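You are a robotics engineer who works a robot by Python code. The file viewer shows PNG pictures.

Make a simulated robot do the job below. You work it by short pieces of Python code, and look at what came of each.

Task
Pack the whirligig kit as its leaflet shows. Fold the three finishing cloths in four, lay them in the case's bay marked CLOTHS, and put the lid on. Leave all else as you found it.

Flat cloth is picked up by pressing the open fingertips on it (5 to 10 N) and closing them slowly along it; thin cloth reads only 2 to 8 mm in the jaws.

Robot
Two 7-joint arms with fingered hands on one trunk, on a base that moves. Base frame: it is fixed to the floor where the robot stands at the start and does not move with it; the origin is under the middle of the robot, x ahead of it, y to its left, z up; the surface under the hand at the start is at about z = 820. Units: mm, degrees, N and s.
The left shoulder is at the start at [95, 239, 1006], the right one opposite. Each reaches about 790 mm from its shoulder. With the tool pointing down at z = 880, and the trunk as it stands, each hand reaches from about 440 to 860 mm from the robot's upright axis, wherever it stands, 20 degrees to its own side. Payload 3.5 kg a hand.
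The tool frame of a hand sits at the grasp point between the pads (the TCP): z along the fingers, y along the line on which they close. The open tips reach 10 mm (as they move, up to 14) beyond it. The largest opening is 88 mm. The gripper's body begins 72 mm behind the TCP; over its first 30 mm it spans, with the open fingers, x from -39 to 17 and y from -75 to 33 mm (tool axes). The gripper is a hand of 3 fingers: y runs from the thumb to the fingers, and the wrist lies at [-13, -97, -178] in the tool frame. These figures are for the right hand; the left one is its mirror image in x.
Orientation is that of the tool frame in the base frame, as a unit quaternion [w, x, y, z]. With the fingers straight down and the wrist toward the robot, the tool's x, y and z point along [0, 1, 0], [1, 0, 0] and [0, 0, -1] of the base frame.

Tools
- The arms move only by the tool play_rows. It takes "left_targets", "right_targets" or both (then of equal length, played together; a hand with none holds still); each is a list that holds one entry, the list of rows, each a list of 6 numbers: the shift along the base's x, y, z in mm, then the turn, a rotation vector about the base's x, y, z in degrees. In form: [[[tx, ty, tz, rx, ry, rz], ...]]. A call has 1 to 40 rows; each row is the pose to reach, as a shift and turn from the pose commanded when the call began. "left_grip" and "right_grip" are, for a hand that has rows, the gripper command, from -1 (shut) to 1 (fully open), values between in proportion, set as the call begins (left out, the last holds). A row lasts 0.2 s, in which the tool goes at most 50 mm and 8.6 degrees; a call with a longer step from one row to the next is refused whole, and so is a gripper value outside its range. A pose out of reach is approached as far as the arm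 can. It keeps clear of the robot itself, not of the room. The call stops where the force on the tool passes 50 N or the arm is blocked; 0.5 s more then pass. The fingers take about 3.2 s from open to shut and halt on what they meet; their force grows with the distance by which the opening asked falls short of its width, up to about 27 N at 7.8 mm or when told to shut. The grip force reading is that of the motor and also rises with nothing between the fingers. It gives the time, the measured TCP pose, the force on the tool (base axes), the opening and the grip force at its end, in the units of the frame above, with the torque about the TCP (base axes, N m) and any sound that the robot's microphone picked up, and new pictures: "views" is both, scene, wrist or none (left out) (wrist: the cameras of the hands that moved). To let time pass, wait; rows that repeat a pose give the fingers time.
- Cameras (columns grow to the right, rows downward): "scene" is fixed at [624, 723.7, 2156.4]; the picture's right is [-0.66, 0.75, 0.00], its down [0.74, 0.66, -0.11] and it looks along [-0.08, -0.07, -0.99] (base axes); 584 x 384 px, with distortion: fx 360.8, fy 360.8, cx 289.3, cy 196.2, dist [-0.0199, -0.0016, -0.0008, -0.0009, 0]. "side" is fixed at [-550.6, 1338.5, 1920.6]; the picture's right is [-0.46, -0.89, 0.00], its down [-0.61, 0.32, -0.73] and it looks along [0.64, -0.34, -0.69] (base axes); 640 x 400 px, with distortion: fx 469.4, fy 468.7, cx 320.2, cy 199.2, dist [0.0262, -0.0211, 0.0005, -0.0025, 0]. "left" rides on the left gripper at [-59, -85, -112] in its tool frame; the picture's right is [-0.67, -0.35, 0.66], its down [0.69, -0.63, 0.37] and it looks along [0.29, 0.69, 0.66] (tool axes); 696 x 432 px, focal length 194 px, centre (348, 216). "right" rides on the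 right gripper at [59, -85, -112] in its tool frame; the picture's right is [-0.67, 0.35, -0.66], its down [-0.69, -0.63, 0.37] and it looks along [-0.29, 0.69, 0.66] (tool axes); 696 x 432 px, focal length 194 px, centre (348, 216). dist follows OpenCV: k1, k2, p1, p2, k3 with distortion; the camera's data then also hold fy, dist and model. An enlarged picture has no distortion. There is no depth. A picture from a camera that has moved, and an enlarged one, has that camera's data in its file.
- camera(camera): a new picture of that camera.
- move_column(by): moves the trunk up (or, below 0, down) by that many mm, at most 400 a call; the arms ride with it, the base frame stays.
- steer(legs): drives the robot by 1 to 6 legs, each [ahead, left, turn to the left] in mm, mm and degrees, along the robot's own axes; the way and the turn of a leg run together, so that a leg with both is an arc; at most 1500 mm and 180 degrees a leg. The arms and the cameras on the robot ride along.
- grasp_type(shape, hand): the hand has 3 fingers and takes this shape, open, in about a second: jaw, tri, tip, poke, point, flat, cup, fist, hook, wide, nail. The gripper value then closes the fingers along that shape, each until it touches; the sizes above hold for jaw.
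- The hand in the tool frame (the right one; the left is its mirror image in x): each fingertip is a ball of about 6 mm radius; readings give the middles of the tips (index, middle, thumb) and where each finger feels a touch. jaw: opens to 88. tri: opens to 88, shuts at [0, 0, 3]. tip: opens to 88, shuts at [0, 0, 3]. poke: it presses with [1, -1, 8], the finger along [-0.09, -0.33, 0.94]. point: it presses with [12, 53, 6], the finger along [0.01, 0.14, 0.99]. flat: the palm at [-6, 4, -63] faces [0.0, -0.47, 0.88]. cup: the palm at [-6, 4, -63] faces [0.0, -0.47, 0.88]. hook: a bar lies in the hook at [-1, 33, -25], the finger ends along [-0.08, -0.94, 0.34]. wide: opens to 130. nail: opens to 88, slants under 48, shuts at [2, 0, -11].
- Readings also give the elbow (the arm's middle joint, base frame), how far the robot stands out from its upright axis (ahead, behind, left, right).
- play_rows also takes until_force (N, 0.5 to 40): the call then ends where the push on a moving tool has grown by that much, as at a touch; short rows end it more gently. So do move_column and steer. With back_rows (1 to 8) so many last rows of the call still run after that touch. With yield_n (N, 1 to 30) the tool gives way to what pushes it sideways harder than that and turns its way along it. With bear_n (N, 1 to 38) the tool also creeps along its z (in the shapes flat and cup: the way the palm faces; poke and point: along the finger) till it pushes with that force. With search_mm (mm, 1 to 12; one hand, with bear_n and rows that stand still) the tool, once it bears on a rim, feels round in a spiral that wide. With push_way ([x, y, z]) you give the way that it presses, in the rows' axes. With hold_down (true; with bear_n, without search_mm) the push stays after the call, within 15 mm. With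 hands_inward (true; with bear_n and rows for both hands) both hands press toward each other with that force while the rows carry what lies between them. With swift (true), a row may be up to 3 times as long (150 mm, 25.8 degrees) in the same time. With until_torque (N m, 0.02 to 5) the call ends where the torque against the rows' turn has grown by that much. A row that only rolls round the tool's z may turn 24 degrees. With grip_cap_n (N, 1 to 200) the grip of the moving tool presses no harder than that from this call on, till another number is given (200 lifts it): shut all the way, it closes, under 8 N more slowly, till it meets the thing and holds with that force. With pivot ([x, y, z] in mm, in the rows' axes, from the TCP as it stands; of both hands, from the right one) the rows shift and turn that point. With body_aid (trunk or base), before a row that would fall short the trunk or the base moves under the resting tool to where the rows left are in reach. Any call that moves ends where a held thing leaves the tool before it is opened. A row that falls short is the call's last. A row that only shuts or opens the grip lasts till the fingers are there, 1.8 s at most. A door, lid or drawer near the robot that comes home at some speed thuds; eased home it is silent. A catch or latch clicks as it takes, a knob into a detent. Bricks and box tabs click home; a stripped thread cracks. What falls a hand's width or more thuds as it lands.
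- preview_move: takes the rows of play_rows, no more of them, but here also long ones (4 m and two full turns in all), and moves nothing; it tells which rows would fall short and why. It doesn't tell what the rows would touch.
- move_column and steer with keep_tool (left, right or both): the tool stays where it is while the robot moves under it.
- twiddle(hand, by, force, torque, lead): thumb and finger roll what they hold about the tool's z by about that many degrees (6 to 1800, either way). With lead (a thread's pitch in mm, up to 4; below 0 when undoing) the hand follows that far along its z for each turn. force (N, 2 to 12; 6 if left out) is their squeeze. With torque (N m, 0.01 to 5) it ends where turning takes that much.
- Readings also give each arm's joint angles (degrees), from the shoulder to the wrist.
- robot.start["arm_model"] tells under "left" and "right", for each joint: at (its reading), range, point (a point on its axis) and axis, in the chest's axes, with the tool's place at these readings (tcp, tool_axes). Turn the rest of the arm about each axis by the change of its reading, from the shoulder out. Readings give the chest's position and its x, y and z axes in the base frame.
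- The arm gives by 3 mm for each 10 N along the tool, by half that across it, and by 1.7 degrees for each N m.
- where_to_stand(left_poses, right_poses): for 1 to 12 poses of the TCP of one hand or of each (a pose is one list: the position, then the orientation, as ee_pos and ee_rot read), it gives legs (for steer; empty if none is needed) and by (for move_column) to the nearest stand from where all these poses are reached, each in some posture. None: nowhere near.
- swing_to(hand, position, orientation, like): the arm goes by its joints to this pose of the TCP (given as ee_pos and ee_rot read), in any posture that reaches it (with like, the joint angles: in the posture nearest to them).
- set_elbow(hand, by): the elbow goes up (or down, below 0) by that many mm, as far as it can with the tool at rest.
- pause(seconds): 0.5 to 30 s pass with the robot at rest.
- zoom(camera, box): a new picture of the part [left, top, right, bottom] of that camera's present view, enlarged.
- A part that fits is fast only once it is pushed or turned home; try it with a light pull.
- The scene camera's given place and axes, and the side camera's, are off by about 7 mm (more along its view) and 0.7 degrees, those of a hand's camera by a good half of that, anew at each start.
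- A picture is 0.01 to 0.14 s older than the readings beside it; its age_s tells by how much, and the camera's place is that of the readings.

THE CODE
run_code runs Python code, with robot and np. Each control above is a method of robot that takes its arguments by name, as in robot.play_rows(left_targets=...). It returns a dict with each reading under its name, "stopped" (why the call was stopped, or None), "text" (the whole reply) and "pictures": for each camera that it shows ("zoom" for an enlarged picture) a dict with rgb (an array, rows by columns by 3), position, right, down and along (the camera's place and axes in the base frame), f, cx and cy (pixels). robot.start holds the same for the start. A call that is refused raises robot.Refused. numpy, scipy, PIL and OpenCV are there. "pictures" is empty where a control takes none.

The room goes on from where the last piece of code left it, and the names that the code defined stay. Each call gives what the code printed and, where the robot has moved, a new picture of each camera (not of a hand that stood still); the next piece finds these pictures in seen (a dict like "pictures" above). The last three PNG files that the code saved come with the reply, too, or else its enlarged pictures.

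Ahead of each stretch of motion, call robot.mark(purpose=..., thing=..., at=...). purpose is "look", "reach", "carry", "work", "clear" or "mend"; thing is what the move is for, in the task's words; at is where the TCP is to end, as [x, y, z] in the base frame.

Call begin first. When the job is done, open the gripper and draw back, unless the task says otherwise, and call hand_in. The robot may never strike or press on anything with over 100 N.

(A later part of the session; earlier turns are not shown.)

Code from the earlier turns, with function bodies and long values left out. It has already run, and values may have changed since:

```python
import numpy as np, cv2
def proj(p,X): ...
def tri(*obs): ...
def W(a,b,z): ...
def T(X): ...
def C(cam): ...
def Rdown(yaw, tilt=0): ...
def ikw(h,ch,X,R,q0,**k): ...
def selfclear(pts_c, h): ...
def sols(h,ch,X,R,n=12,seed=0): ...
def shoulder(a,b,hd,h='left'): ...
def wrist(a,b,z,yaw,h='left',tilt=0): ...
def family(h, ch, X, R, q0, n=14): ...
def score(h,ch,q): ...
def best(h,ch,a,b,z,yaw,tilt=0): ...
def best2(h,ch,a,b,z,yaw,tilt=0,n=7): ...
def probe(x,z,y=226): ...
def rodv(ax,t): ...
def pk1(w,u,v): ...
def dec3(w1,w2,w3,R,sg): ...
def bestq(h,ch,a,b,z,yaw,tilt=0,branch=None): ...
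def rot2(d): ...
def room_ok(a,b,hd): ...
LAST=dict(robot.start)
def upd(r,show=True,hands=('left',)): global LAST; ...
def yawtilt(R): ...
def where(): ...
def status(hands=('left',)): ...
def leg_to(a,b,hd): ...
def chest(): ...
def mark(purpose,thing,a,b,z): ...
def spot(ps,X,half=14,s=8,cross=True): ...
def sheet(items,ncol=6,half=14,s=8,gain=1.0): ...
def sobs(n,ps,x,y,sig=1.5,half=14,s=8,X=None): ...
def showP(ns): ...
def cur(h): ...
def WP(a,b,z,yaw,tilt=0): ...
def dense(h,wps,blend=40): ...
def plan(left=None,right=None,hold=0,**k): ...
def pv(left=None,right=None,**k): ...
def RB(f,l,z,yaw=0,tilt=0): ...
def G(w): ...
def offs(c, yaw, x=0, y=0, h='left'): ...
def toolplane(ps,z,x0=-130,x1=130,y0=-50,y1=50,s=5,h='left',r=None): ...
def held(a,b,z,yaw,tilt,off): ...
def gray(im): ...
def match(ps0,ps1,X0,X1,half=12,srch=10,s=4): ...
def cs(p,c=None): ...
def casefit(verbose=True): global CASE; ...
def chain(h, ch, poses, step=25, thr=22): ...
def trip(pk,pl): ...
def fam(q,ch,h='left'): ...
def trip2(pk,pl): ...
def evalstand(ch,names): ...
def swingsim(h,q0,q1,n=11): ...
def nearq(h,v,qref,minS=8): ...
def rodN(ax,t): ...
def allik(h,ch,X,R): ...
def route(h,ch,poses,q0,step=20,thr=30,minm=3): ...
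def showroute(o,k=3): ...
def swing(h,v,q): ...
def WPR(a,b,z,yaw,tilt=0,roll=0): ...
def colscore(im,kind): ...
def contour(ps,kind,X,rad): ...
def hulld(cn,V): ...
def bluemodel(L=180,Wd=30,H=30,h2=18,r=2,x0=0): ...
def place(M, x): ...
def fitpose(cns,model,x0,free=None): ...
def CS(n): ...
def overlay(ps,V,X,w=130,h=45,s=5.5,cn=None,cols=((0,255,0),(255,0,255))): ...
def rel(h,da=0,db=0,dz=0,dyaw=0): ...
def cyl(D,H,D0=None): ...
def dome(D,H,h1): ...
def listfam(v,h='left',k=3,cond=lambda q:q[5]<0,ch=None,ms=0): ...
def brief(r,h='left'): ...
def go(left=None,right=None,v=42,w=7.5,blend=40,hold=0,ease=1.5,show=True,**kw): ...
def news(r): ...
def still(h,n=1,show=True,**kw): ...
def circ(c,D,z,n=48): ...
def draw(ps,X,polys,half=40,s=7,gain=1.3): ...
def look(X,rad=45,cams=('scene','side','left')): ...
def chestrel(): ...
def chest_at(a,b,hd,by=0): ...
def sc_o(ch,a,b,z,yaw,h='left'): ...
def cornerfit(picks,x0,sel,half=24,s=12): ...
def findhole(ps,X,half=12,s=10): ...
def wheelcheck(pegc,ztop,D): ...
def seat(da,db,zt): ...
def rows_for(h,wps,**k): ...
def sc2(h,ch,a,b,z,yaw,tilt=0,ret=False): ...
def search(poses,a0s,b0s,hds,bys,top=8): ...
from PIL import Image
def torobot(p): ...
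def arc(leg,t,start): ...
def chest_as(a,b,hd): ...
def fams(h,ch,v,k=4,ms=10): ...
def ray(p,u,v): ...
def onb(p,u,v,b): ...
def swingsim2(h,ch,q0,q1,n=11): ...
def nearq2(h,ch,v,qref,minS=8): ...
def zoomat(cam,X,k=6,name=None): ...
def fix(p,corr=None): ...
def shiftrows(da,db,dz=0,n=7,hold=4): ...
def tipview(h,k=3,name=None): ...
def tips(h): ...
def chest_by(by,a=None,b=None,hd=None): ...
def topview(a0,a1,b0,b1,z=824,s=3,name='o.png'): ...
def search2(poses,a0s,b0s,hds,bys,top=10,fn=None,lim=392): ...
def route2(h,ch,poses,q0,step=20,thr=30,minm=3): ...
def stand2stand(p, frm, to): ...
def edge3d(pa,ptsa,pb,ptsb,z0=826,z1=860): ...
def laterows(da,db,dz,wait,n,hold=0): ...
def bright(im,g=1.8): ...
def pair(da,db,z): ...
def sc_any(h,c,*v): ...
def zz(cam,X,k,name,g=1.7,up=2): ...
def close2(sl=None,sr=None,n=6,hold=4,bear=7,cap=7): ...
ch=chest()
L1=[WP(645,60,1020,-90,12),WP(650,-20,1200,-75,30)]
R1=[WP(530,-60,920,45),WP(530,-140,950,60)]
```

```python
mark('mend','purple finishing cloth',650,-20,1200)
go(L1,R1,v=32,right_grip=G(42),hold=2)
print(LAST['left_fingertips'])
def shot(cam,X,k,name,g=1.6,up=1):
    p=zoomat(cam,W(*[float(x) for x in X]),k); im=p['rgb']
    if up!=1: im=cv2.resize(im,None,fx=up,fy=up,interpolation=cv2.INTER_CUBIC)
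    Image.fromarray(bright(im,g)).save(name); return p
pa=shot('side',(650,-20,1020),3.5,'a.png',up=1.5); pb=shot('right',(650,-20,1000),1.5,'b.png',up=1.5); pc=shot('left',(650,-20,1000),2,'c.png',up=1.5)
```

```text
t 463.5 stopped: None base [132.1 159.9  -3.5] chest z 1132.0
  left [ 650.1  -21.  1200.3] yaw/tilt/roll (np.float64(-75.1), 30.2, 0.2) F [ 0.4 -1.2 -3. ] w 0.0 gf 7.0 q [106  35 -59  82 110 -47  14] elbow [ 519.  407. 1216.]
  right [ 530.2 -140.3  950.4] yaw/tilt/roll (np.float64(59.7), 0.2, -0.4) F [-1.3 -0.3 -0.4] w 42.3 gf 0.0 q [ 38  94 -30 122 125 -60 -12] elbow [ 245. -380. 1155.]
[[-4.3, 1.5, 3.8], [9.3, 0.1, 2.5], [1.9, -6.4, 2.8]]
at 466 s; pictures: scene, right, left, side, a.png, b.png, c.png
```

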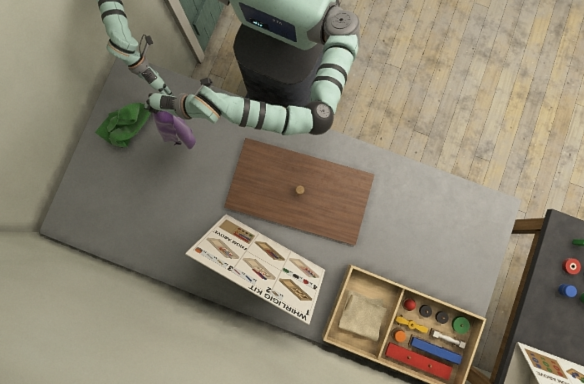

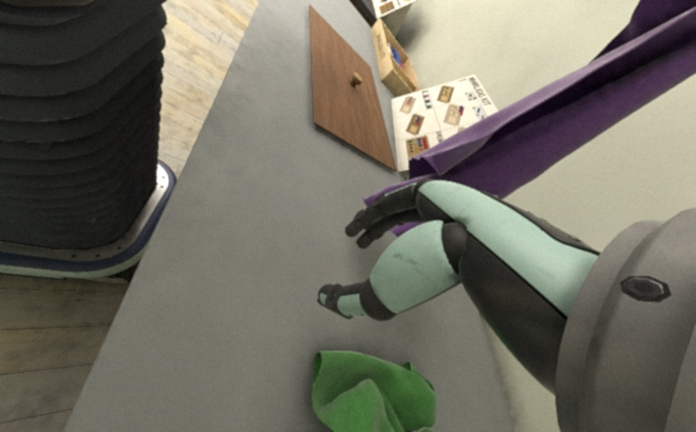

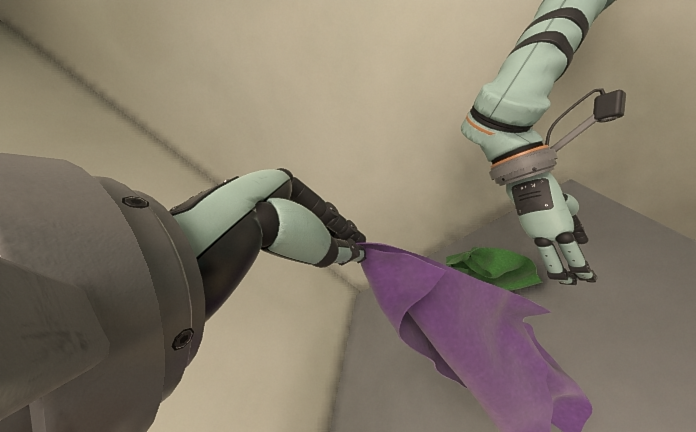

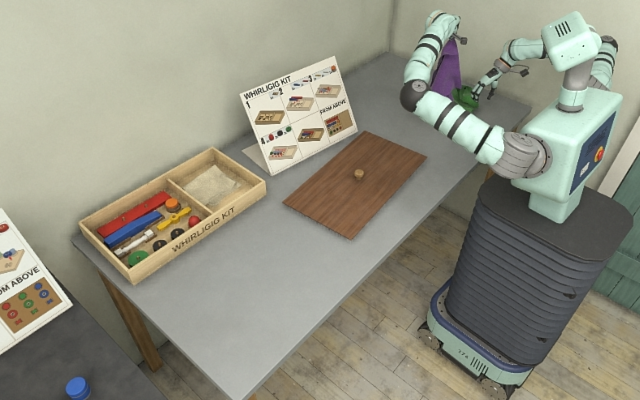

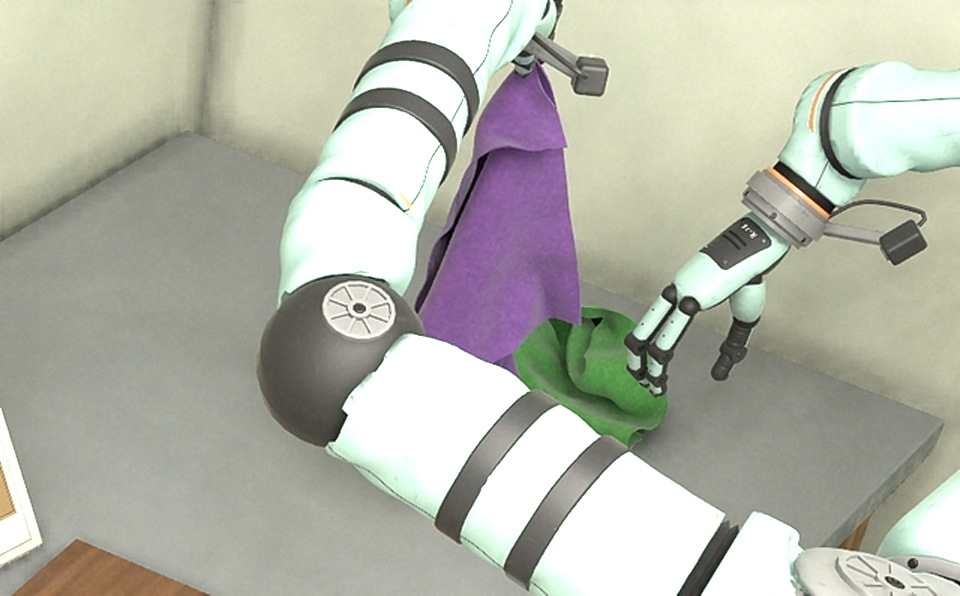

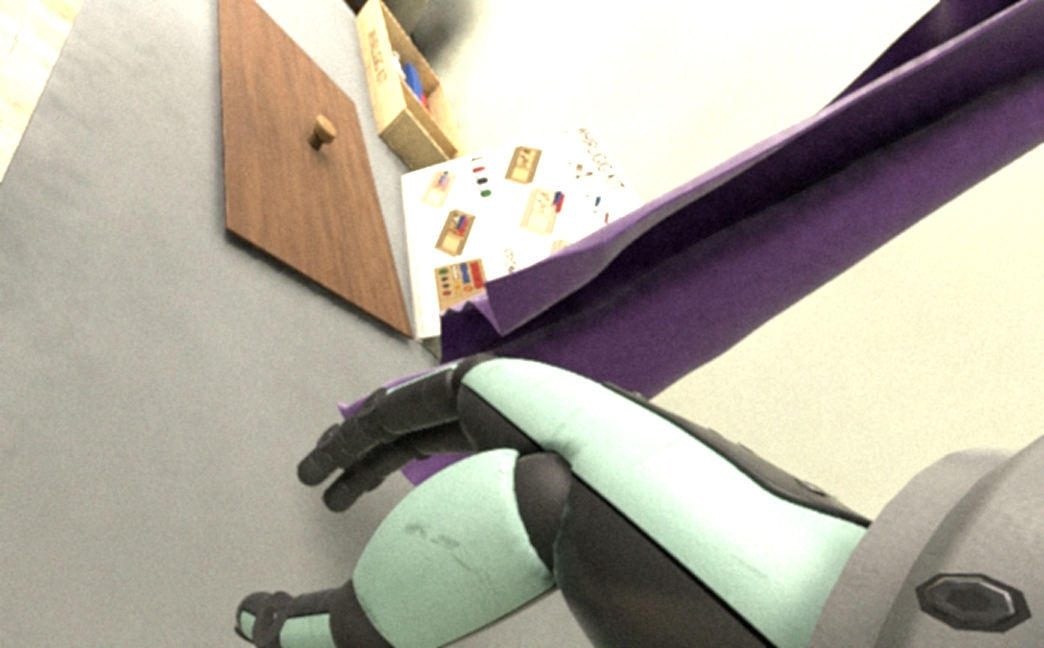

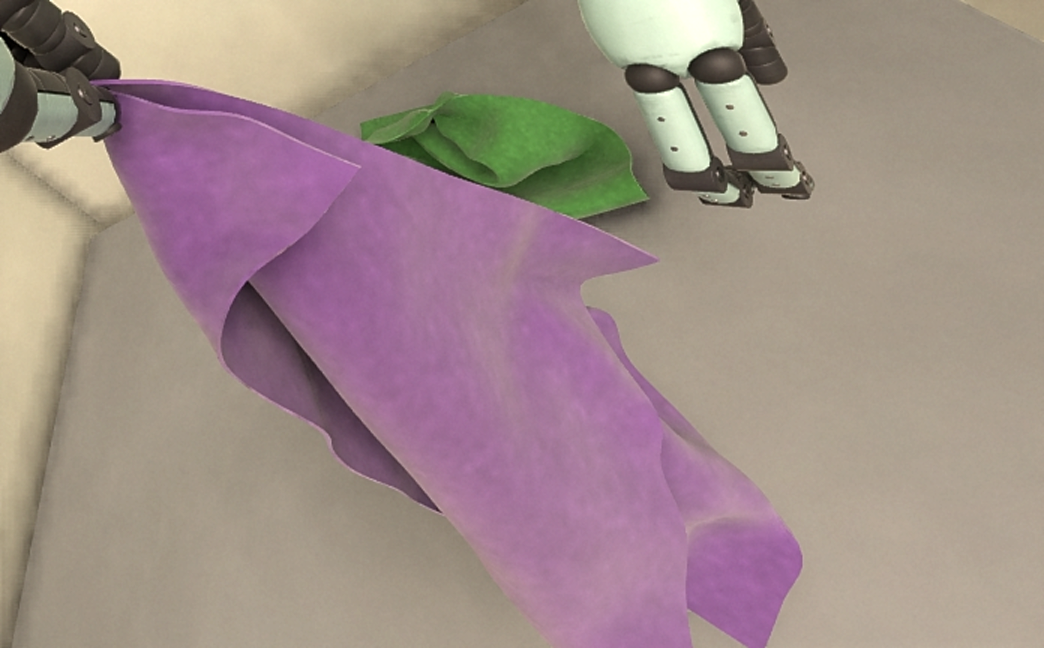

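```python
X,e=tri((pc,659/1.5,260/1.5),(pa,581/1.5,323/1.5)); print('C2',T(X),e); print('in right',np.array(proj(pb,X))*1.5)
X1,e=tri((pc,360/1.5,166/1.5),(pa,566/1.5,148/1.5)); print('C1',T(X1),e)
pa=shot('side',T(X),6,'a.png',up=2); pb=shot('right',T(X),4,'b.png',up=1.5,g=2); pc=shot('left',T(X),5,'c.png',up=1.5)
```

```text
C2 [ 586.2  -59.8 1007.1] [1.0, 1.0]
in right [493.2 321.2]
C1 [ 602.7    1.2 1158.9] [1.3, 1.3]
at 469 s; pictures: a.png, b.png, c.png
```

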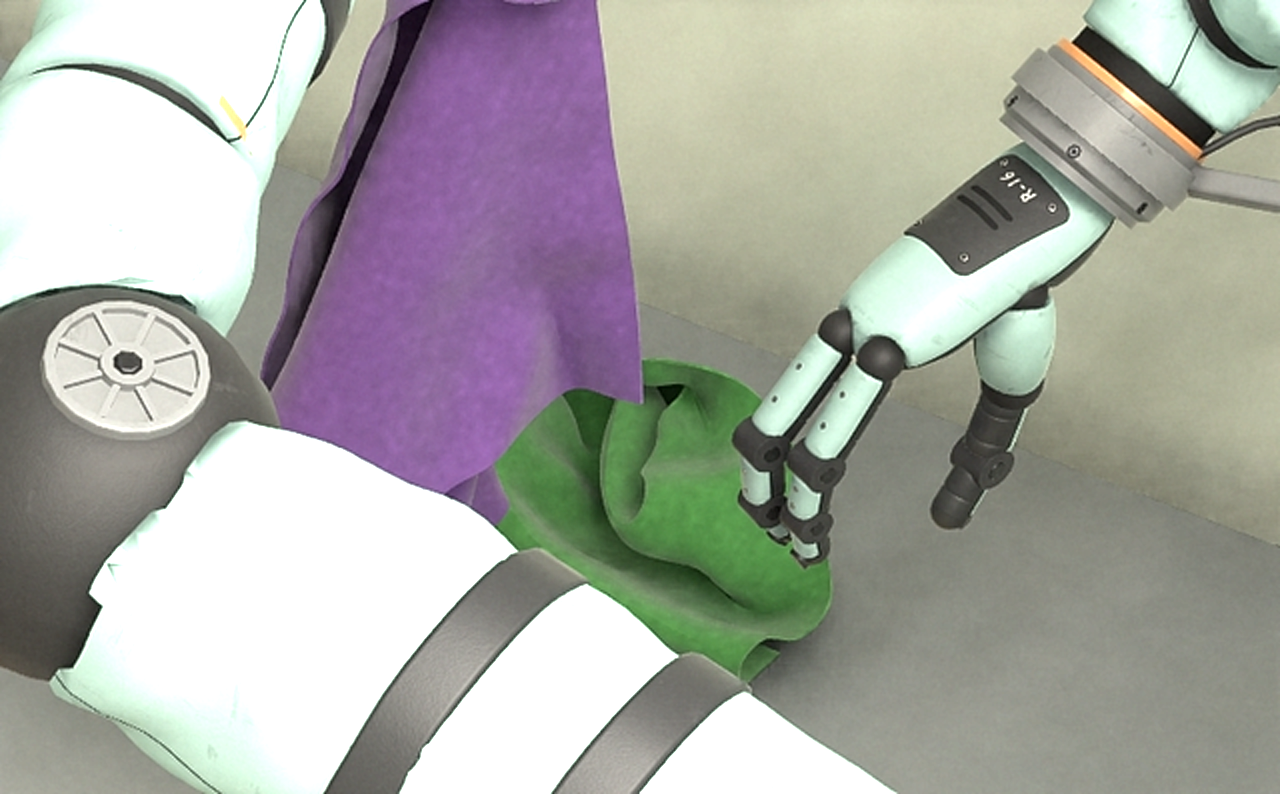

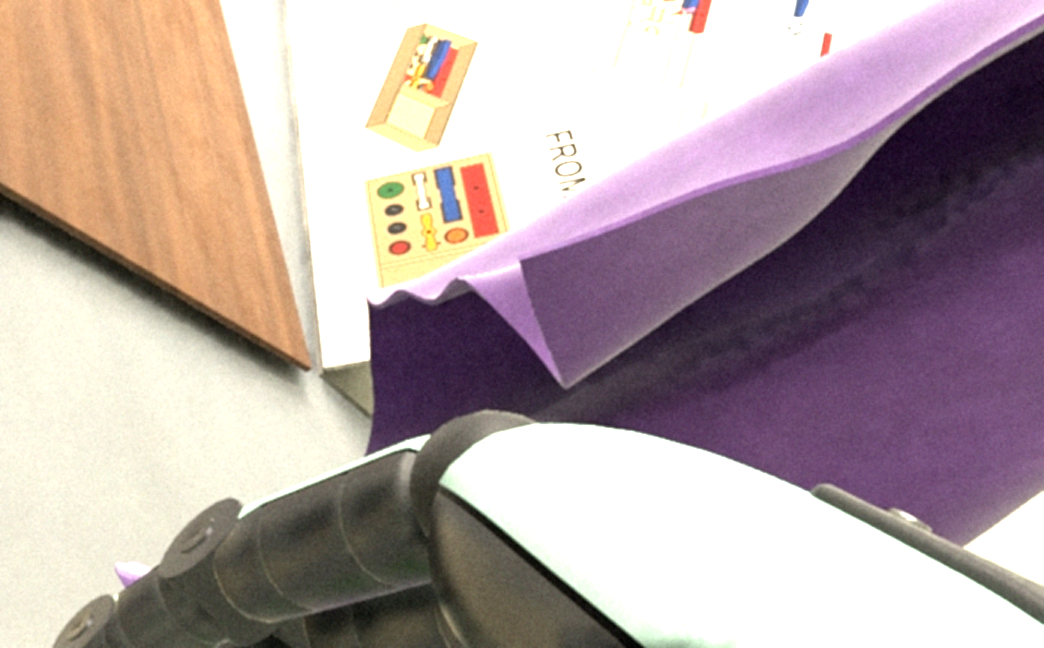

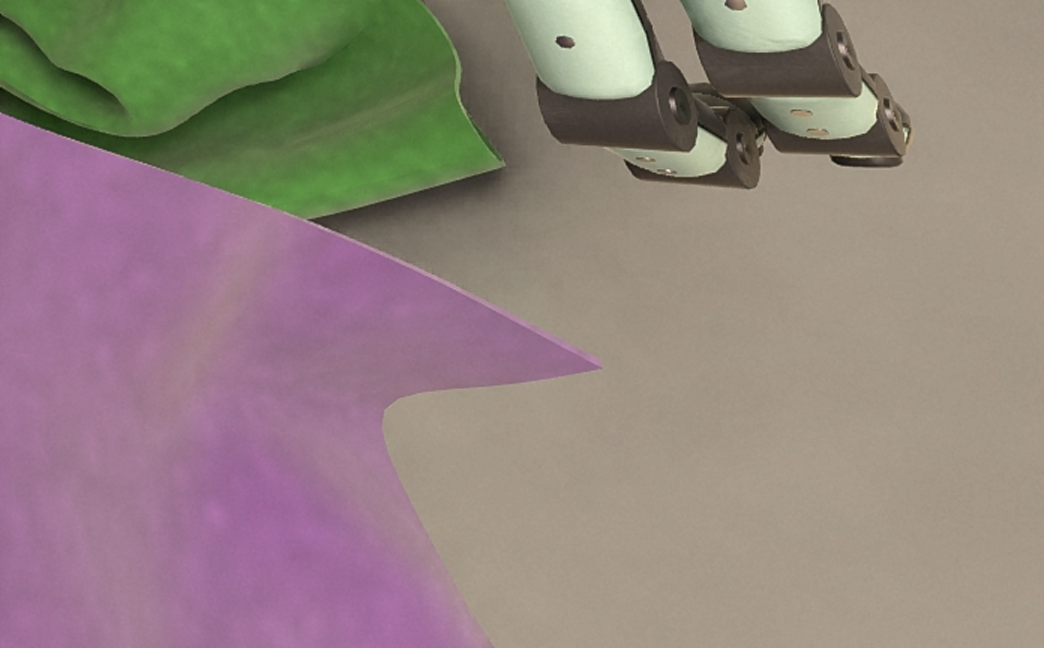

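```python
XC,e=tri((pc,602/1.5,369/1.5),(pb,521/1.5,261/1.5)); print('C2',T(XC),e, 'side px',np.array(proj(pa,XC))*2)
XK,e=tri((pc,392/1.5,400/1.5),(pb,567/1.5,386/1.5)); print('K',T(XK),e, 'side px',np.array(proj(pa,XK))*2)
for pr_,pl_ in (((700,193),None),((850,146),None),((1040,28),None),((468,281),None),((372,300),None)):
    o,d=ray(pb,pr_[0]/1.5,pr_[1]/1.5)
    print(pr_,[ (T(o+d*t).round().tolist(), (np.array(proj(pc,o+d*t))*1.5).round().tolist()) for t in (190,200,210,220,235,250,270)])
```

```text
C2 [ 582.4  -51.2 1009.7] [1.1, 1.1] side px [636.2 404.5]
K [ 605.9  -58.5 1003.3] [1.4, 1.4] side px [576.6 387.2]
(700, 193) [([583.0, -58.0, 1034.0], [449.0, 217.0]), ([591.0, -52.0, 1033.0], [414.0, 286.0]), ([599.0, -45.0, 1032.0], [380.0, 356.0]), ([606.0, -39.0, 1031.0], [345.0, 426.0]), ([618.0, -29.0, 1029.0], [291.0, 534.0]), ([629.0, -20.0, 1027.0], [237.0, 643.0]), ([644.0, -7.0, 1025.0], [163.0, 792.0])]
(850, 146) [([587.0, -61.0, 1050.0], [338.0, 142.0]), ([595.0, -55.0, 1050.0], [297.0, 206.0]), ([603.0, -48.0, 1049.0], [256.0, 272.0]), ([610.0, -42.0, 1049.0], [215.0, 337.0]), ([622.0, -33.0, 1049.0], [152.0, 437.0]), ([634.0, -23.0, 1048.0], [88.0, 539.0]), ([650.0, -11.0, 1048.0], [1.0, 677.0])]
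(1040, 28) [([586.0, -60.0, 1070.0], [263.0, 54.0]), ([594.0, -54.0, 1070.0], [216.0, 115.0]), ([601.0, -48.0, 1071.0], [169.0, 177.0]), ([609.0, -41.0, 1072.0], [122.0, 240.0]), ([621.0, -32.0, 1073.0], [49.0, 336.0]), ([633.0, -23.0, 1074.0], [-26.0, 434.0]), ([648.0, -10.0, 1076.0], [-127.0, 568.0])]
(468, 281) [([575.0, -57.0, 1005.0], [646.0, 323.0]), ([582.0, -51.0, 1002.0], [623.0, 398.0]), ([589.0, -44.0, 1000.0], [600.0, 474.0]), ([597.0, -38.0, 997.0], [577.0, 550.0]), ([607.0, -28.0, 993.0], [542.0, 666.0]), ([618.0, -19.0, 989.0], [507.0, 784.0]), ([633.0, -6.0, 984.0], [458.0, 944.0])]
(372, 300) [([569.0, -56.0, 993.0], [759.0, 366.0]), ([576.0, -49.0, 990.0], [743.0, 444.0]), ([583.0, -43.0, 987.0], [727.0, 523.0]), ([589.0, -36.0, 983.0], [710.0, 603.0]), ([600.0, -26.0, 978.0], [685.0, 724.0]), ([610.0, -17.0, 973.0], [659.0, 848.0]), ([624.0, -4.0, 967.0], [624.0, 1016.0])]
at 469 s; pictures: none, as the robot has not moved
```

```python
from scipy.spatial.transform import Rotation as Rot
def Rg(yaw,phi,tilt=0): return Rdown(yaw,tilt)*Rot.from_euler('y',phi,degrees=True)
print('z for phi=+50',T(Rg(90,50).apply([0,0,1000.]))/1000)
def scR(h,ch,X,R):
    Q,S,E=allik(h,ch,W(*[float(x) for x in X]),R)
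    if len(Q)==0: return None
    k=(Q[:,5]<0)&(Q[:,1]>0)&(Q[:,0]<125)
    if not k.any(): return None
    i=np.where(k)[0][S[k].argmax()]; return round(S[i]),Q[i].round(),T(E[i]).round()
ch=chest()
for yaw in (60,75,90,105):
    for phi in (-35,-55,-75):
        print(yaw,phi,scR('right',ch,(603,-55,1026),Rg(yaw,phi)))
```

```text
z for phi=+50 [-0.8  0.  -0.6]
60 -35 (23, array([  45.,   30.,   -3.,  132.,   92., -134.,   21.]), array([ 383., -218.,  937.]))
60 -55 (8, array([-58., 138.,  66., 136.,  41., -60.,  53.]), array([ 325., -304., 1263.]))
60 -75 (2, array([-63., 145.,  60., 140.,  24., -86.,  67.]), array([ 357., -284., 1250.]))
75 -35 (31, array([  44.,   39.,   -1.,  129.,   99., -118.,    1.]), array([ 369., -257.,  954.]))
75 -55 (15, array([-51., 132.,  56., 133.,  27., -34.,  41.]), array([ 295., -322., 1267.]))
75 -75 (8, array([-58., 136.,  51., 139.,  -2., -59.,  63.]), array([ 317., -314., 1256.]))
90 -35 (43, array([  44.,   46.,   -2.,  123.,  110., -107.,  -18.]), array([ 359., -285.,  975.]))
90 -55 (22, array([ 32.,  45.,   1., 133.,  90., -87., -37.]), array([ 310., -291.,  941.]))
90 -75 (14, array([-52., 131.,  43., 133., -38., -36.,  77.]), array([ 290., -329., 1258.]))
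105 -35 (41, array([ 46.,  55.,  -8., 115., 123., -97., -39.]), array([ 353., -314., 1013.]))
105 -55 (39, array([ 32.,  51.,   0., 125., 109., -80., -58.]), array([ 305., -314.,  966.]))
105 -75 (30, array([ 19.,  53.,   0., 129., 101., -52., -86.]), array([ 249., -326.,  951.]))
at 469 s; pictures: none, as the robot has not moved
```

```python
RG=Rg(100,-45)
R1=[(W(535,-80,1020.),Rg(92,-35)),(W(560,-64,1038.),RG),(W(602,-57,1028.),RG)]
r=pv(None,R1,v=30,blend=15)
if 'every row' in r['text']:
    mark('reach','purple finishing cloth',602,-57,1028)
    go(None,R1,v=30,blend=15,hold=1)
    print(tips('right'))
    pb=shot('right',(602,-57,1028),3,'b.png'); pc=shot('left',(602,-57,1028),5,'c.png'); pa=shot('side',(602,-57,1028),6,'a.png')
```

```text
11 rows: every row is in reach
t 471.9 stopped: None base [132.1 159.9  -3.5] chest z 1132.0
  right [ 601.9  -57.2 1027.7] yaw/tilt/roll (np.float64(100.1), -0.1, -44.8) F [-3.2 -0.7 -1.4] w 42.3 gf 0.1 q [ 45  78 -22 124 114 -57 -53] elbow [ 299. -364. 1098.]
[[ 594.9  -31.  1021.3]
 [ 605.9  -28.5 1031.9]
 [ 608.6  -84.7 1026.5]]
at 473 s; pictures: scene, right, side, b.png, c.png, a.png
```

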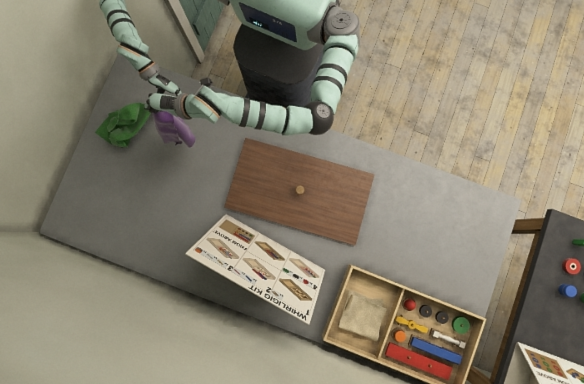

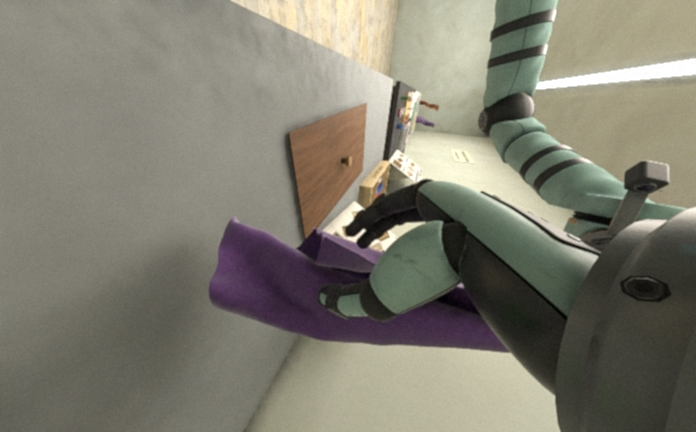

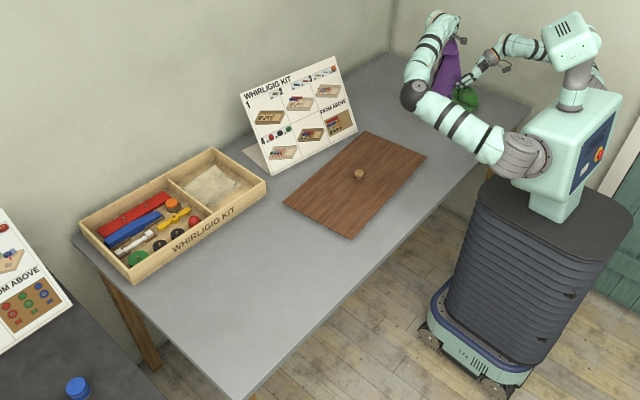

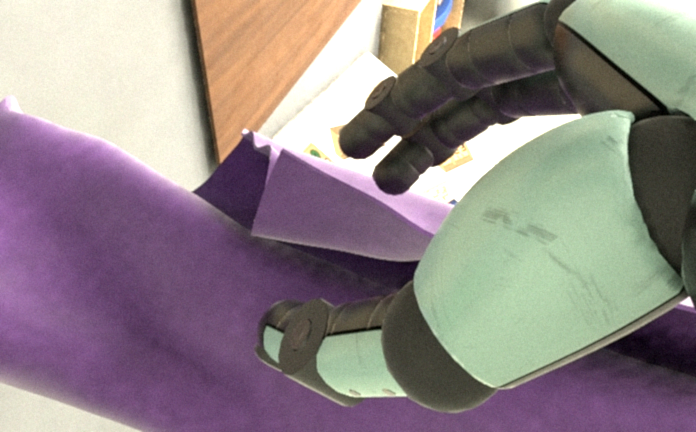

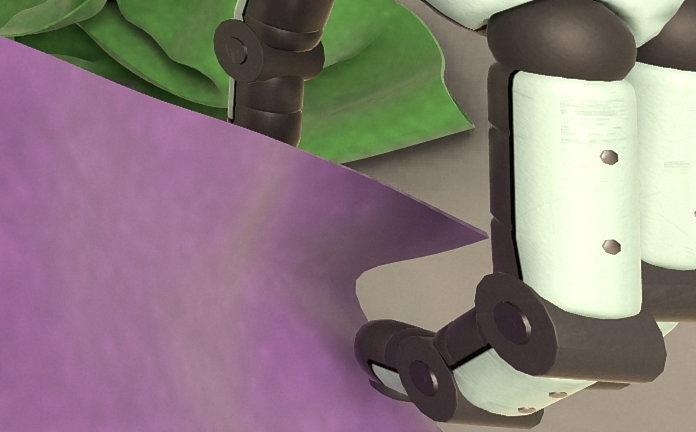

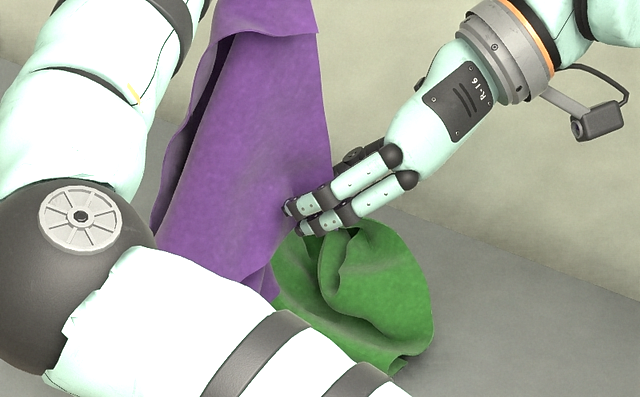

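```python
mark('work','purple finishing cloth',606,-57,1029)
r=robot.play_rows(right_targets=shiftrows(4,0,1,n=3,hold=8),right_grip=-1,grip_cap_n=7); upd(r,True,['right']); print(LAST['right_fingertips'],LAST['left_fingertips'])
pb=shot('right',(602,-57,1028),3,'b.png'); pc=shot('left',(602,-57,1028),5,'c.png'); pa=shot('side',(602,-57,1028),6,'a.png')
```

```text
t 475.2 stopped: None base [132.1 159.9  -3.5] chest z 1132.0
  right [ 606.1  -57.3 1029.3] yaw/tilt/roll (np.float64(100.1), -0.4, -44.8) F [-2.5 -1.4 -1. ] w 0.0 gf 6.6 q [ 46  77 -23 123 114 -58 -53] elbow [ 303. -362. 1097.]
[[6.0, 5.6, 4.0], [-10.3, 0.3, 4.7], [1.1, -3.8, 3.7]] [[-4.3, 1.5, 3.8], [9.3, 0.1, 2.5], [1.9, -6.4, 2.8]]
at 477 s; pictures: scene, right, side, b.png, c.png, a.png
```

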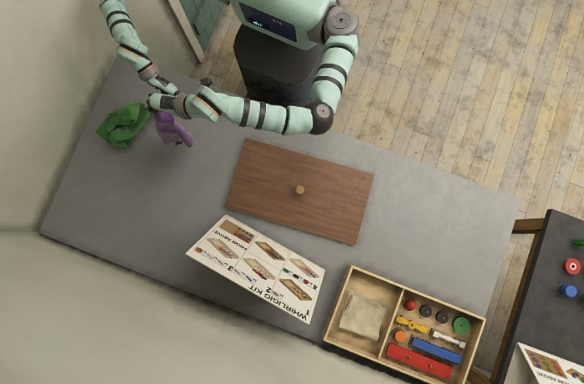

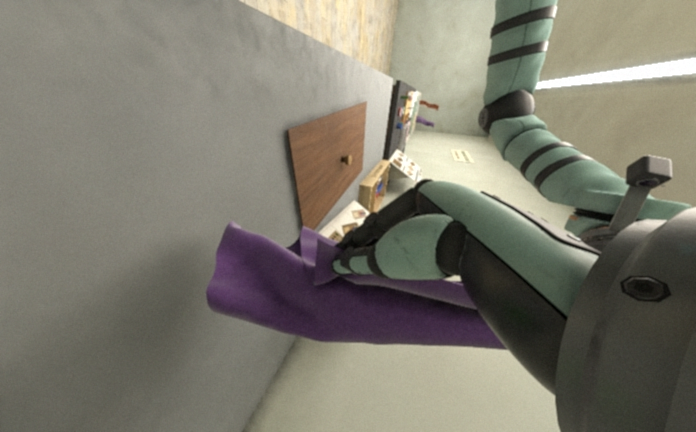

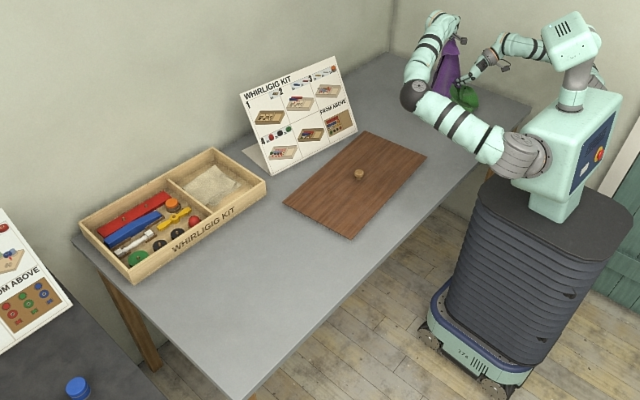

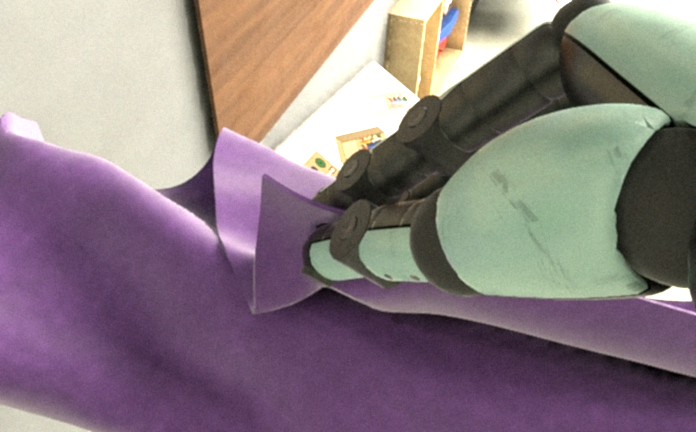

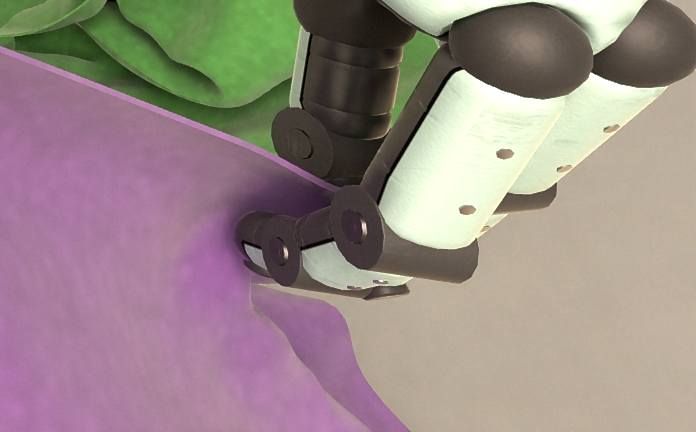

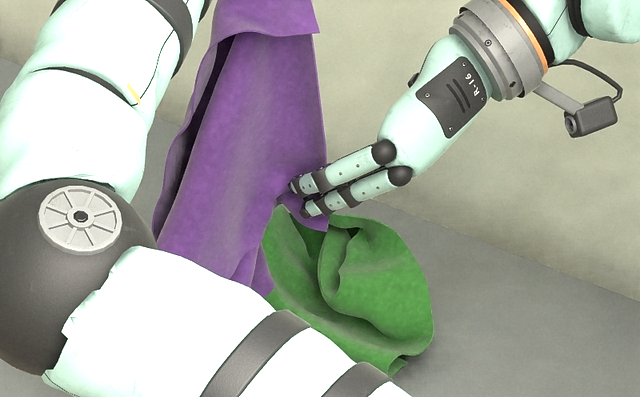

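```python
ch=chest()
for X in [(700,-115,1100),(780,-115,1100),(680,-115,1035),(560,-115,925),(470,-115,842),(500,-115,842)]:
    print('R',X)
    for yaw,phi,t in ((90,-20,15),(80,-10,25),(70,0,10),(90,0,0),(90,-25,0),(70,-20,0),(50,0,0)):
        print('    ',(yaw,phi,t),scR('right',ch,X,Rg(yaw,phi,t)))
for X in [(700,60,1100),(780,60,1100),(680,60,1035),(560,60,925),(470,60,842),(500,60,842)]:
    print('L',X)
    for yaw,phi,t in ((-75,0,25),(-90,0,15),(-90,0,0),(-70,0,0),(-90,20,0)):
        print('    ',(yaw,phi,t),scR('left',ch,X,Rg(yaw,phi,t)))
```

```text
R (700, -115, 1100)
     (90, -20, 15) (31, array([  66.,   40.,    6.,   76.,  133., -129.,  -18.]), array([ 439., -240., 1047.]))
     (80, -10, 25) (32, array([  65.,   35.,   15.,   74.,  132., -131.,   -7.]), array([ 443., -224., 1031.]))
     (70, 0, 10) (32, array([  72.,   45.,   -4.,   71.,  132., -128.,    4.]), array([ 444., -248., 1079.]))
     (90, 0, 0) (14, array([  84.,   44.,  -18.,   54.,  150., -147.,   -3.]), array([ 465., -225., 1133.]))
     (90, -25, 0) (37, array([  68.,   47.,   -6.,   83.,  127., -123.,  -22.]), array([ 432., -262., 1071.]))
     (70, -20, 0) (47, array([  69.,   53.,  -13.,   89.,  117., -112.,   -5.]), array([ 422., -279., 1085.]))
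     (50, 0, 0) (43, array([  73.,   52.,  -16.,   80.,  121., -118.,   21.]), array([ 433., -269., 1100.]))
R (780, -115, 1100)
     (90, -20, 15) (26, array([ 115.,   18.,  120.,   42.,   -4., -136.,  -72.]), array([ 491.,  -96., 1220.]))
     (80, -10, 25) (20, array([ 108.,   20.,  111.,   38.,   19., -142.,  -50.]), array([ 495., -114., 1193.]))
     (70, 0, 10) (5, array([ 106.,   21.,   87.,   28.,   25., -137.,  -34.]), array([ 494., -123., 1191.]))
     (90, 0, 0) None
     (90, -25, 0) (43, array([  83.,   42.,  -13.,   54.,  118., -116.,  -41.]), array([ 469., -217., 1121.]))
     (70, -20, 0) (55, array([  81.,   43.,  -17.,   63.,  108., -109.,  -21.]), array([ 463., -226., 1114.]))
     (50, 0, 0) (36, array([ 93.,  50., -45.,  49., 126., -99.,  -4.]), array([ 461., -229., 1175.]))
R (680, -115, 1035)
     (90, -20, 15) (35, array([  55.,   37.,    9.,   85.,  129., -126.,  -22.]), array([ 411., -243.,  992.]))
     (80, -10, 25) (35, array([  54.,   31.,   17.,   82.,  129., -129.,  -11.]), array([ 414., -222.,  976.]))
     (70, 0, 10) (36, array([  60.,   43.,   -1.,   81.,  128., -124.,    1.]), array([ 418., -256., 1023.]))
     (90, 0, 0) (20, array([  71.,   44.,  -14.,   68.,  144., -140.,   -6.]), array([ 444., -245., 1072.]))
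     (90, -25, 0) (43, array([  56.,   45.,   -3.,   93.,  121., -119.,  -25.]), array([ 404., -270., 1017.]))
     (70, -20, 0) (53, array([  57.,   51.,  -10.,   98.,  111., -108.,   -7.]), array([ 394., -290., 1034.]))
     (50, 0, 0) (48, array([  61.,   51.,  -12.,   90.,  116., -113.,   20.]), array([ 408., -282., 1048.]))
R (560, -115, 925)
     (90, -20, 15) (37, array([ 21.,  55.,   1., 113., 127., -89., -42.]), array([ 255., -330.,  960.]))
     (80, -10, 25) (32, array([ 19.,  54.,   2., 109., 132., -84., -38.]), array([ 247., -329.,  955.]))
     (70, 0, 10) (41, array([ 27.,  55.,  -2., 111., 123., -97., -10.]), array([ 281., -327.,  969.]))
     (90, 0, 0) (29, array([  40.,   57.,  -13.,  105.,  135., -113.,  -16.]), array([ 329., -322.,  999.]))
     (90, -25, 0) (46, array([ 24.,  59.,  -3., 121., 113., -90., -36.]), array([ 265., -340.,  980.]))
     (70, -20, 0) (35, array([ 24.,  54.,  -2., 126., 101., -96.,  -8.]), array([ 268., -325.,  959.]))
     (50, 0, 0) (47, array([ 29.,  58.,  -6., 120., 106., -96.,  18.]), array([ 285., -335.,  985.]))
R (470, -115, 842)
     (90, -20, 15) (42, array([ -3.,  60.,  -0., 123., 121., -69., -62.]), array([ 150., -347.,  973.]))
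     (80, -10, 25) (33, array([ -4.,  59.,  -0., 118., 131., -68., -60.]), array([ 146., -344.,  967.]))
     (70, 0, 10) (40, array([  3.,  62.,  -3., 124., 114., -74., -27.]), array([ 176., -351.,  977.]))
     (90, 0, 0) (42, array([ 17.,  62., -13., 120., 122., -94., -28.]), array([ 233., -350.,  983.]))
     (90, -25, 0) (22, array([ -2.,  57.,   0., 133., 101., -77., -48.]), array([ 154., -338.,  958.]))
     (70, -20, 0) (12, array([ -2.,  52.,   0., 138.,  86., -81., -20.]), array([ 148., -323.,  938.]))
     (50, 0, 0) (21, array([  3.,  53.,  -1., 133.,  93., -88.,   9.]), array([ 174., -328.,  941.]))
R (500, -115, 842)
     (90, -20, 15) (42, array([  4.,  61.,  -5., 118., 122., -69., -62.]), array([ 181., -349.,  973.]))
     (80, -10, 25) (33, array([  3.,  56.,  -2., 113., 129., -72., -56.]), array([ 174., -335.,  951.]))
     (70, 0, 10) (48, array([ 11.,  66., -12., 119., 116., -69., -30.]), array([ 209., -360.,  996.]))
     (90, 0, 0) (41, array([  22.,   58.,  -13.,  114.,  123., -100.,  -26.]), array([ 258., -335.,  968.]))
     (90, -25, 0) (33, array([  5.,  57.,  -4., 128., 102., -77., -47.]), array([ 184., -340.,  958.]))
     (70, -20, 0) (22, array([  4.,  53.,  -3., 133.,  86., -80., -20.]), array([ 179., -325.,  938.]))
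     (50, 0, 0) (32, array([ 10.,  58.,  -7., 128.,  93., -82.,   8.]), array([ 205., -340.,  961.]))
L (700, 60, 1100)
     (-75, 0, 25) (57, array([ 83.,  34., -41.,  82., 107., -65.,   3.]), array([ 522.,  437., 1103.]))
     (-90, 0, 15) (45, array([ 88.,  22., -29.,  63., 119., -95.,  -6.]), array([ 527.,  371., 1110.]))
     (-90, 0, 0) (41, array([  98.,   19.,  -37.,   52.,  122., -106.,   -1.]), array([ 526.,  339., 1158.]))
     (-70, 0, 0) (50, array([ 99.,  27., -49.,  66., 114., -91.,  19.]), array([ 528.,  376., 1171.]))
     (-90, 20, 0) (54, array([ 99.,  32., -53.,  76., 110., -82.,  -4.]), array([ 528.,  397., 1173.]))
L (780, 60, 1100)
     (-75, 0, 25) (40, array([ 93.,  27., -44.,  52., 122., -67., -20.]), array([ 529.,  384., 1137.]))
     (-90, 0, 15) None
     (-90, 0, 0) None
     (-70, 0, 0) None
     (-90, 20, 0) (28, array([112.,  25., -76.,  44., 135., -70., -33.]), array([ 517.,  342., 1222.]))
L (680, 60, 1035)
     (-75, 0, 25) (61, array([ 80.,  39., -52.,  90., 103., -50.,   1.]), array([ 514.,  465., 1091.]))
     (-90, 0, 15) (47, array([ 79.,  24., -35.,  74., 115., -86.,  -8.]), array([ 519.,  398., 1068.]))
     (-90, 0, 0) (46, array([ 89.,  23., -43.,  66., 118., -96.,  -1.]), array([ 527.,  370., 1114.]))
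     (-70, 0, 0) (54, array([ 93.,  31., -56.,  78., 109., -81.,  21.]), array([ 529.,  401., 1141.]))
     (-90, 20, 0) (59, array([ 97.,  36., -65.,  86., 104., -67.,  -3.]), array([ 526.,  421., 1164.]))
L (560, 60, 925)
     (-75, 0, 25) (56, array([ 63.,  41., -59., 116.,  65., -44.,  27.]), array([ 476.,  501., 1014.]))
     (-90, 0, 15) (64, array([ 77.,  41., -67., 106.,  99., -47.,  -0.]), array([ 505.,  479., 1071.]))
     (-90, 0, 0) (59, array([ 89.,  37., -75., 101., 105., -58.,  10.]), array([ 523.,  439., 1123.]))
     (-70, 0, 0) (62, array([ 97.,  39., -84., 109.,  85., -53.,  46.]), array([ 524.,  436., 1161.]))
     (-90, 20, 0) (60, array([ 88.,  38., -76., 114.,  74., -62.,  28.]), array([ 522.,  443., 1117.]))
L (470, 60, 842)
     (-75, 0, 25) (39, array([ 54.,  39., -72., 125.,  33., -42.,  47.]), array([444., 508., 966.]))
     (-90, 0, 15) (52, array([ 63.,  38., -72., 118.,  69., -45.,  18.]), array([ 476.,  487., 1000.]))
     (-90, 0, 0) (57, array([ 86.,  34., -88., 115.,  75., -48.,  33.]), array([ 521.,  432., 1092.]))
     (-70, 0, 0) (48, array([ 65.,  29., -70., 120.,  65., -80.,  58.]), array([484., 439., 991.]))
     (-90, 20, 0) (40, array([ 60.,  27., -69., 124.,  56., -83.,  34.]), array([470., 436., 966.]))
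L (500, 60, 842)
     (-75, 0, 25) (48, array([ 59.,  41., -74., 120.,  35., -36.,  45.]), array([459., 507., 988.]))
     (-90, 0, 15) (63, array([ 72.,  40., -79., 113.,  73., -34.,  13.]), array([ 496.,  482., 1041.]))
     (-90, 0, 0) (58, array([ 86.,  35., -87., 110.,  82., -46.,  24.]), array([ 521.,  434., 1094.]))
     (-70, 0, 0) (57, array([ 86.,  34., -88., 115.,  63., -56.,  63.]), array([ 521.,  430., 1092.]))
     (-90, 20, 0) (49, array([ 65.,  29., -70., 119.,  58., -76.,  30.]), array([483., 441., 988.]))
at 477 s; pictures: none, as the robot has not moved
```

```python
def PG(a,b,z,yaw,phi=0,tilt=0): return (W(float(a),float(b),float(z)),Rg(yaw,phi,tilt))
L1=[WP(700,25,1195,-75,28),WP(760,60,1125,-75,25)]
R1=[PG(670,-88,1095,88,-30,0),PG(760,-112,1125,75,-15,5)]
a_=plan(L1,R1,v=26); l=np.array(a_['left_targets'][0])[:,:3]+cur('left')[0]; r_=np.array(a_['right_targets'][0])[:,:3]+cur('right')[0]
print(np.linalg.norm(l-r_,axis=1).round())
r=pv(L1,R1,v=26)
if 'every row' in r['text'] and np.linalg.norm(l-r_,axis=1).max()<181:
    mark('mend','purple finishing cloth',760,-26,1125)
    go(L1,R1,v=26,hold=2); print(LAST['right_fingertips'],LAST['left_fingertips'])
    pa=shot('side',(760,-20,1000),4,'a.png',up=1.5)
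```

```text
[176. 166. 159. 154. 151. 152. 157. 168. 172.]
9 rows: every row is in reach
t 479.7 stopped: None base [132.1 159.9  -3.5] chest z 1132.0
  left [ 760.1   58.9 1125.3] yaw/tilt/roll (np.float64(-74.8), 25.1, -0.1) F [ 1.1 -8.3  0.1] w 0.0 gf 6.8 q [ 96  32 -51  61 125 -62 -14] elbow [ 527.  410. 1160.]
  right [ 759.5 -110.5 1124.7] yaw/tilt/roll (np.float64(75.2), 4.8, -15.0) F [-2.1  4.8 -2.3] w 0.0 gf 7.2 q [ 90  58 -44  61 136 -96 -29] elbow [ 436. -262. 1176.]
[[6.0, 5.6, 4.0], [-9.7, 1.2, 5.1], [1.1, -3.8, 3.7]] [[-5.2, 6.6, 6.1], [9.3, 0.1, 2.5], [-0.3, -3.7, 2.7]]
at 481 s; pictures: scene, right, left, side, a.png
```

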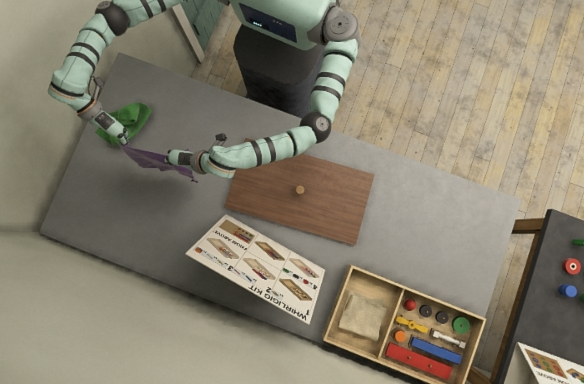

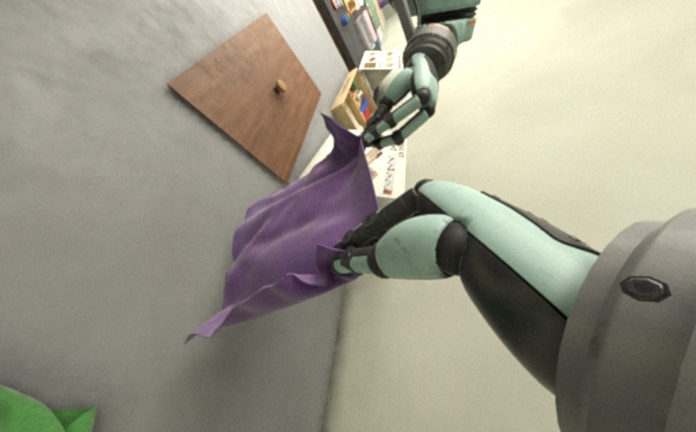

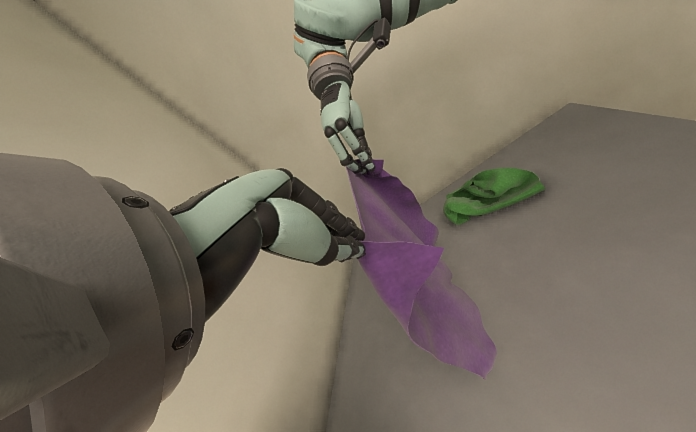

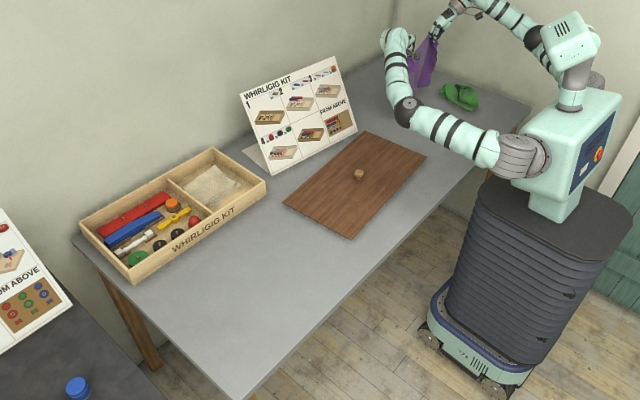

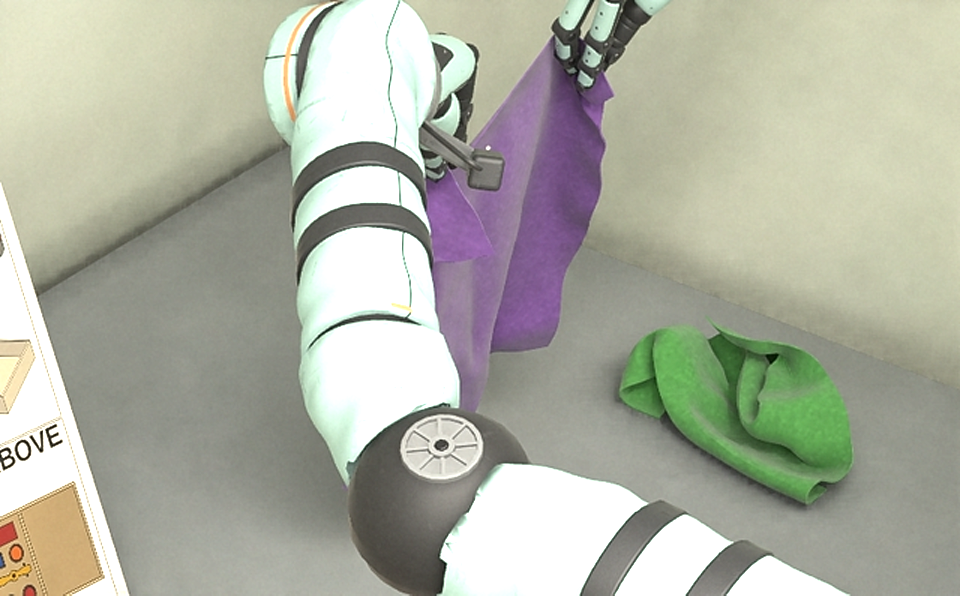

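```python
pl=fix(C('left')); pr=fix(C('right'))
for nm,ul,ur in (('C1',(442,249),(322,114)),('C4',(485,378),(247,208)),('C3',(438,232),(185,343))):
    X,e=tri((pl,*ul),(pr,*ur)); print(nm,T(X),e)
pb=shot('right',(760,60,1050),3,'b.png',up=1.5); pc=shot('left',(760,40,1020),2,'c.png',up=1.5); ps=shot('scene',(760,-20,1050),5,'s.png',up=1.5)
```

```text
C1 [ 712.9   64.4 1084.7] [1.0, 1.0]
C4 [798.2  56.5 826.7] [13.0, 13.0]
C3 [ 782.7 -181.1  890.2] [0.1, 0.1]
at 483 s; pictures: b.png, c.png, s.png
```

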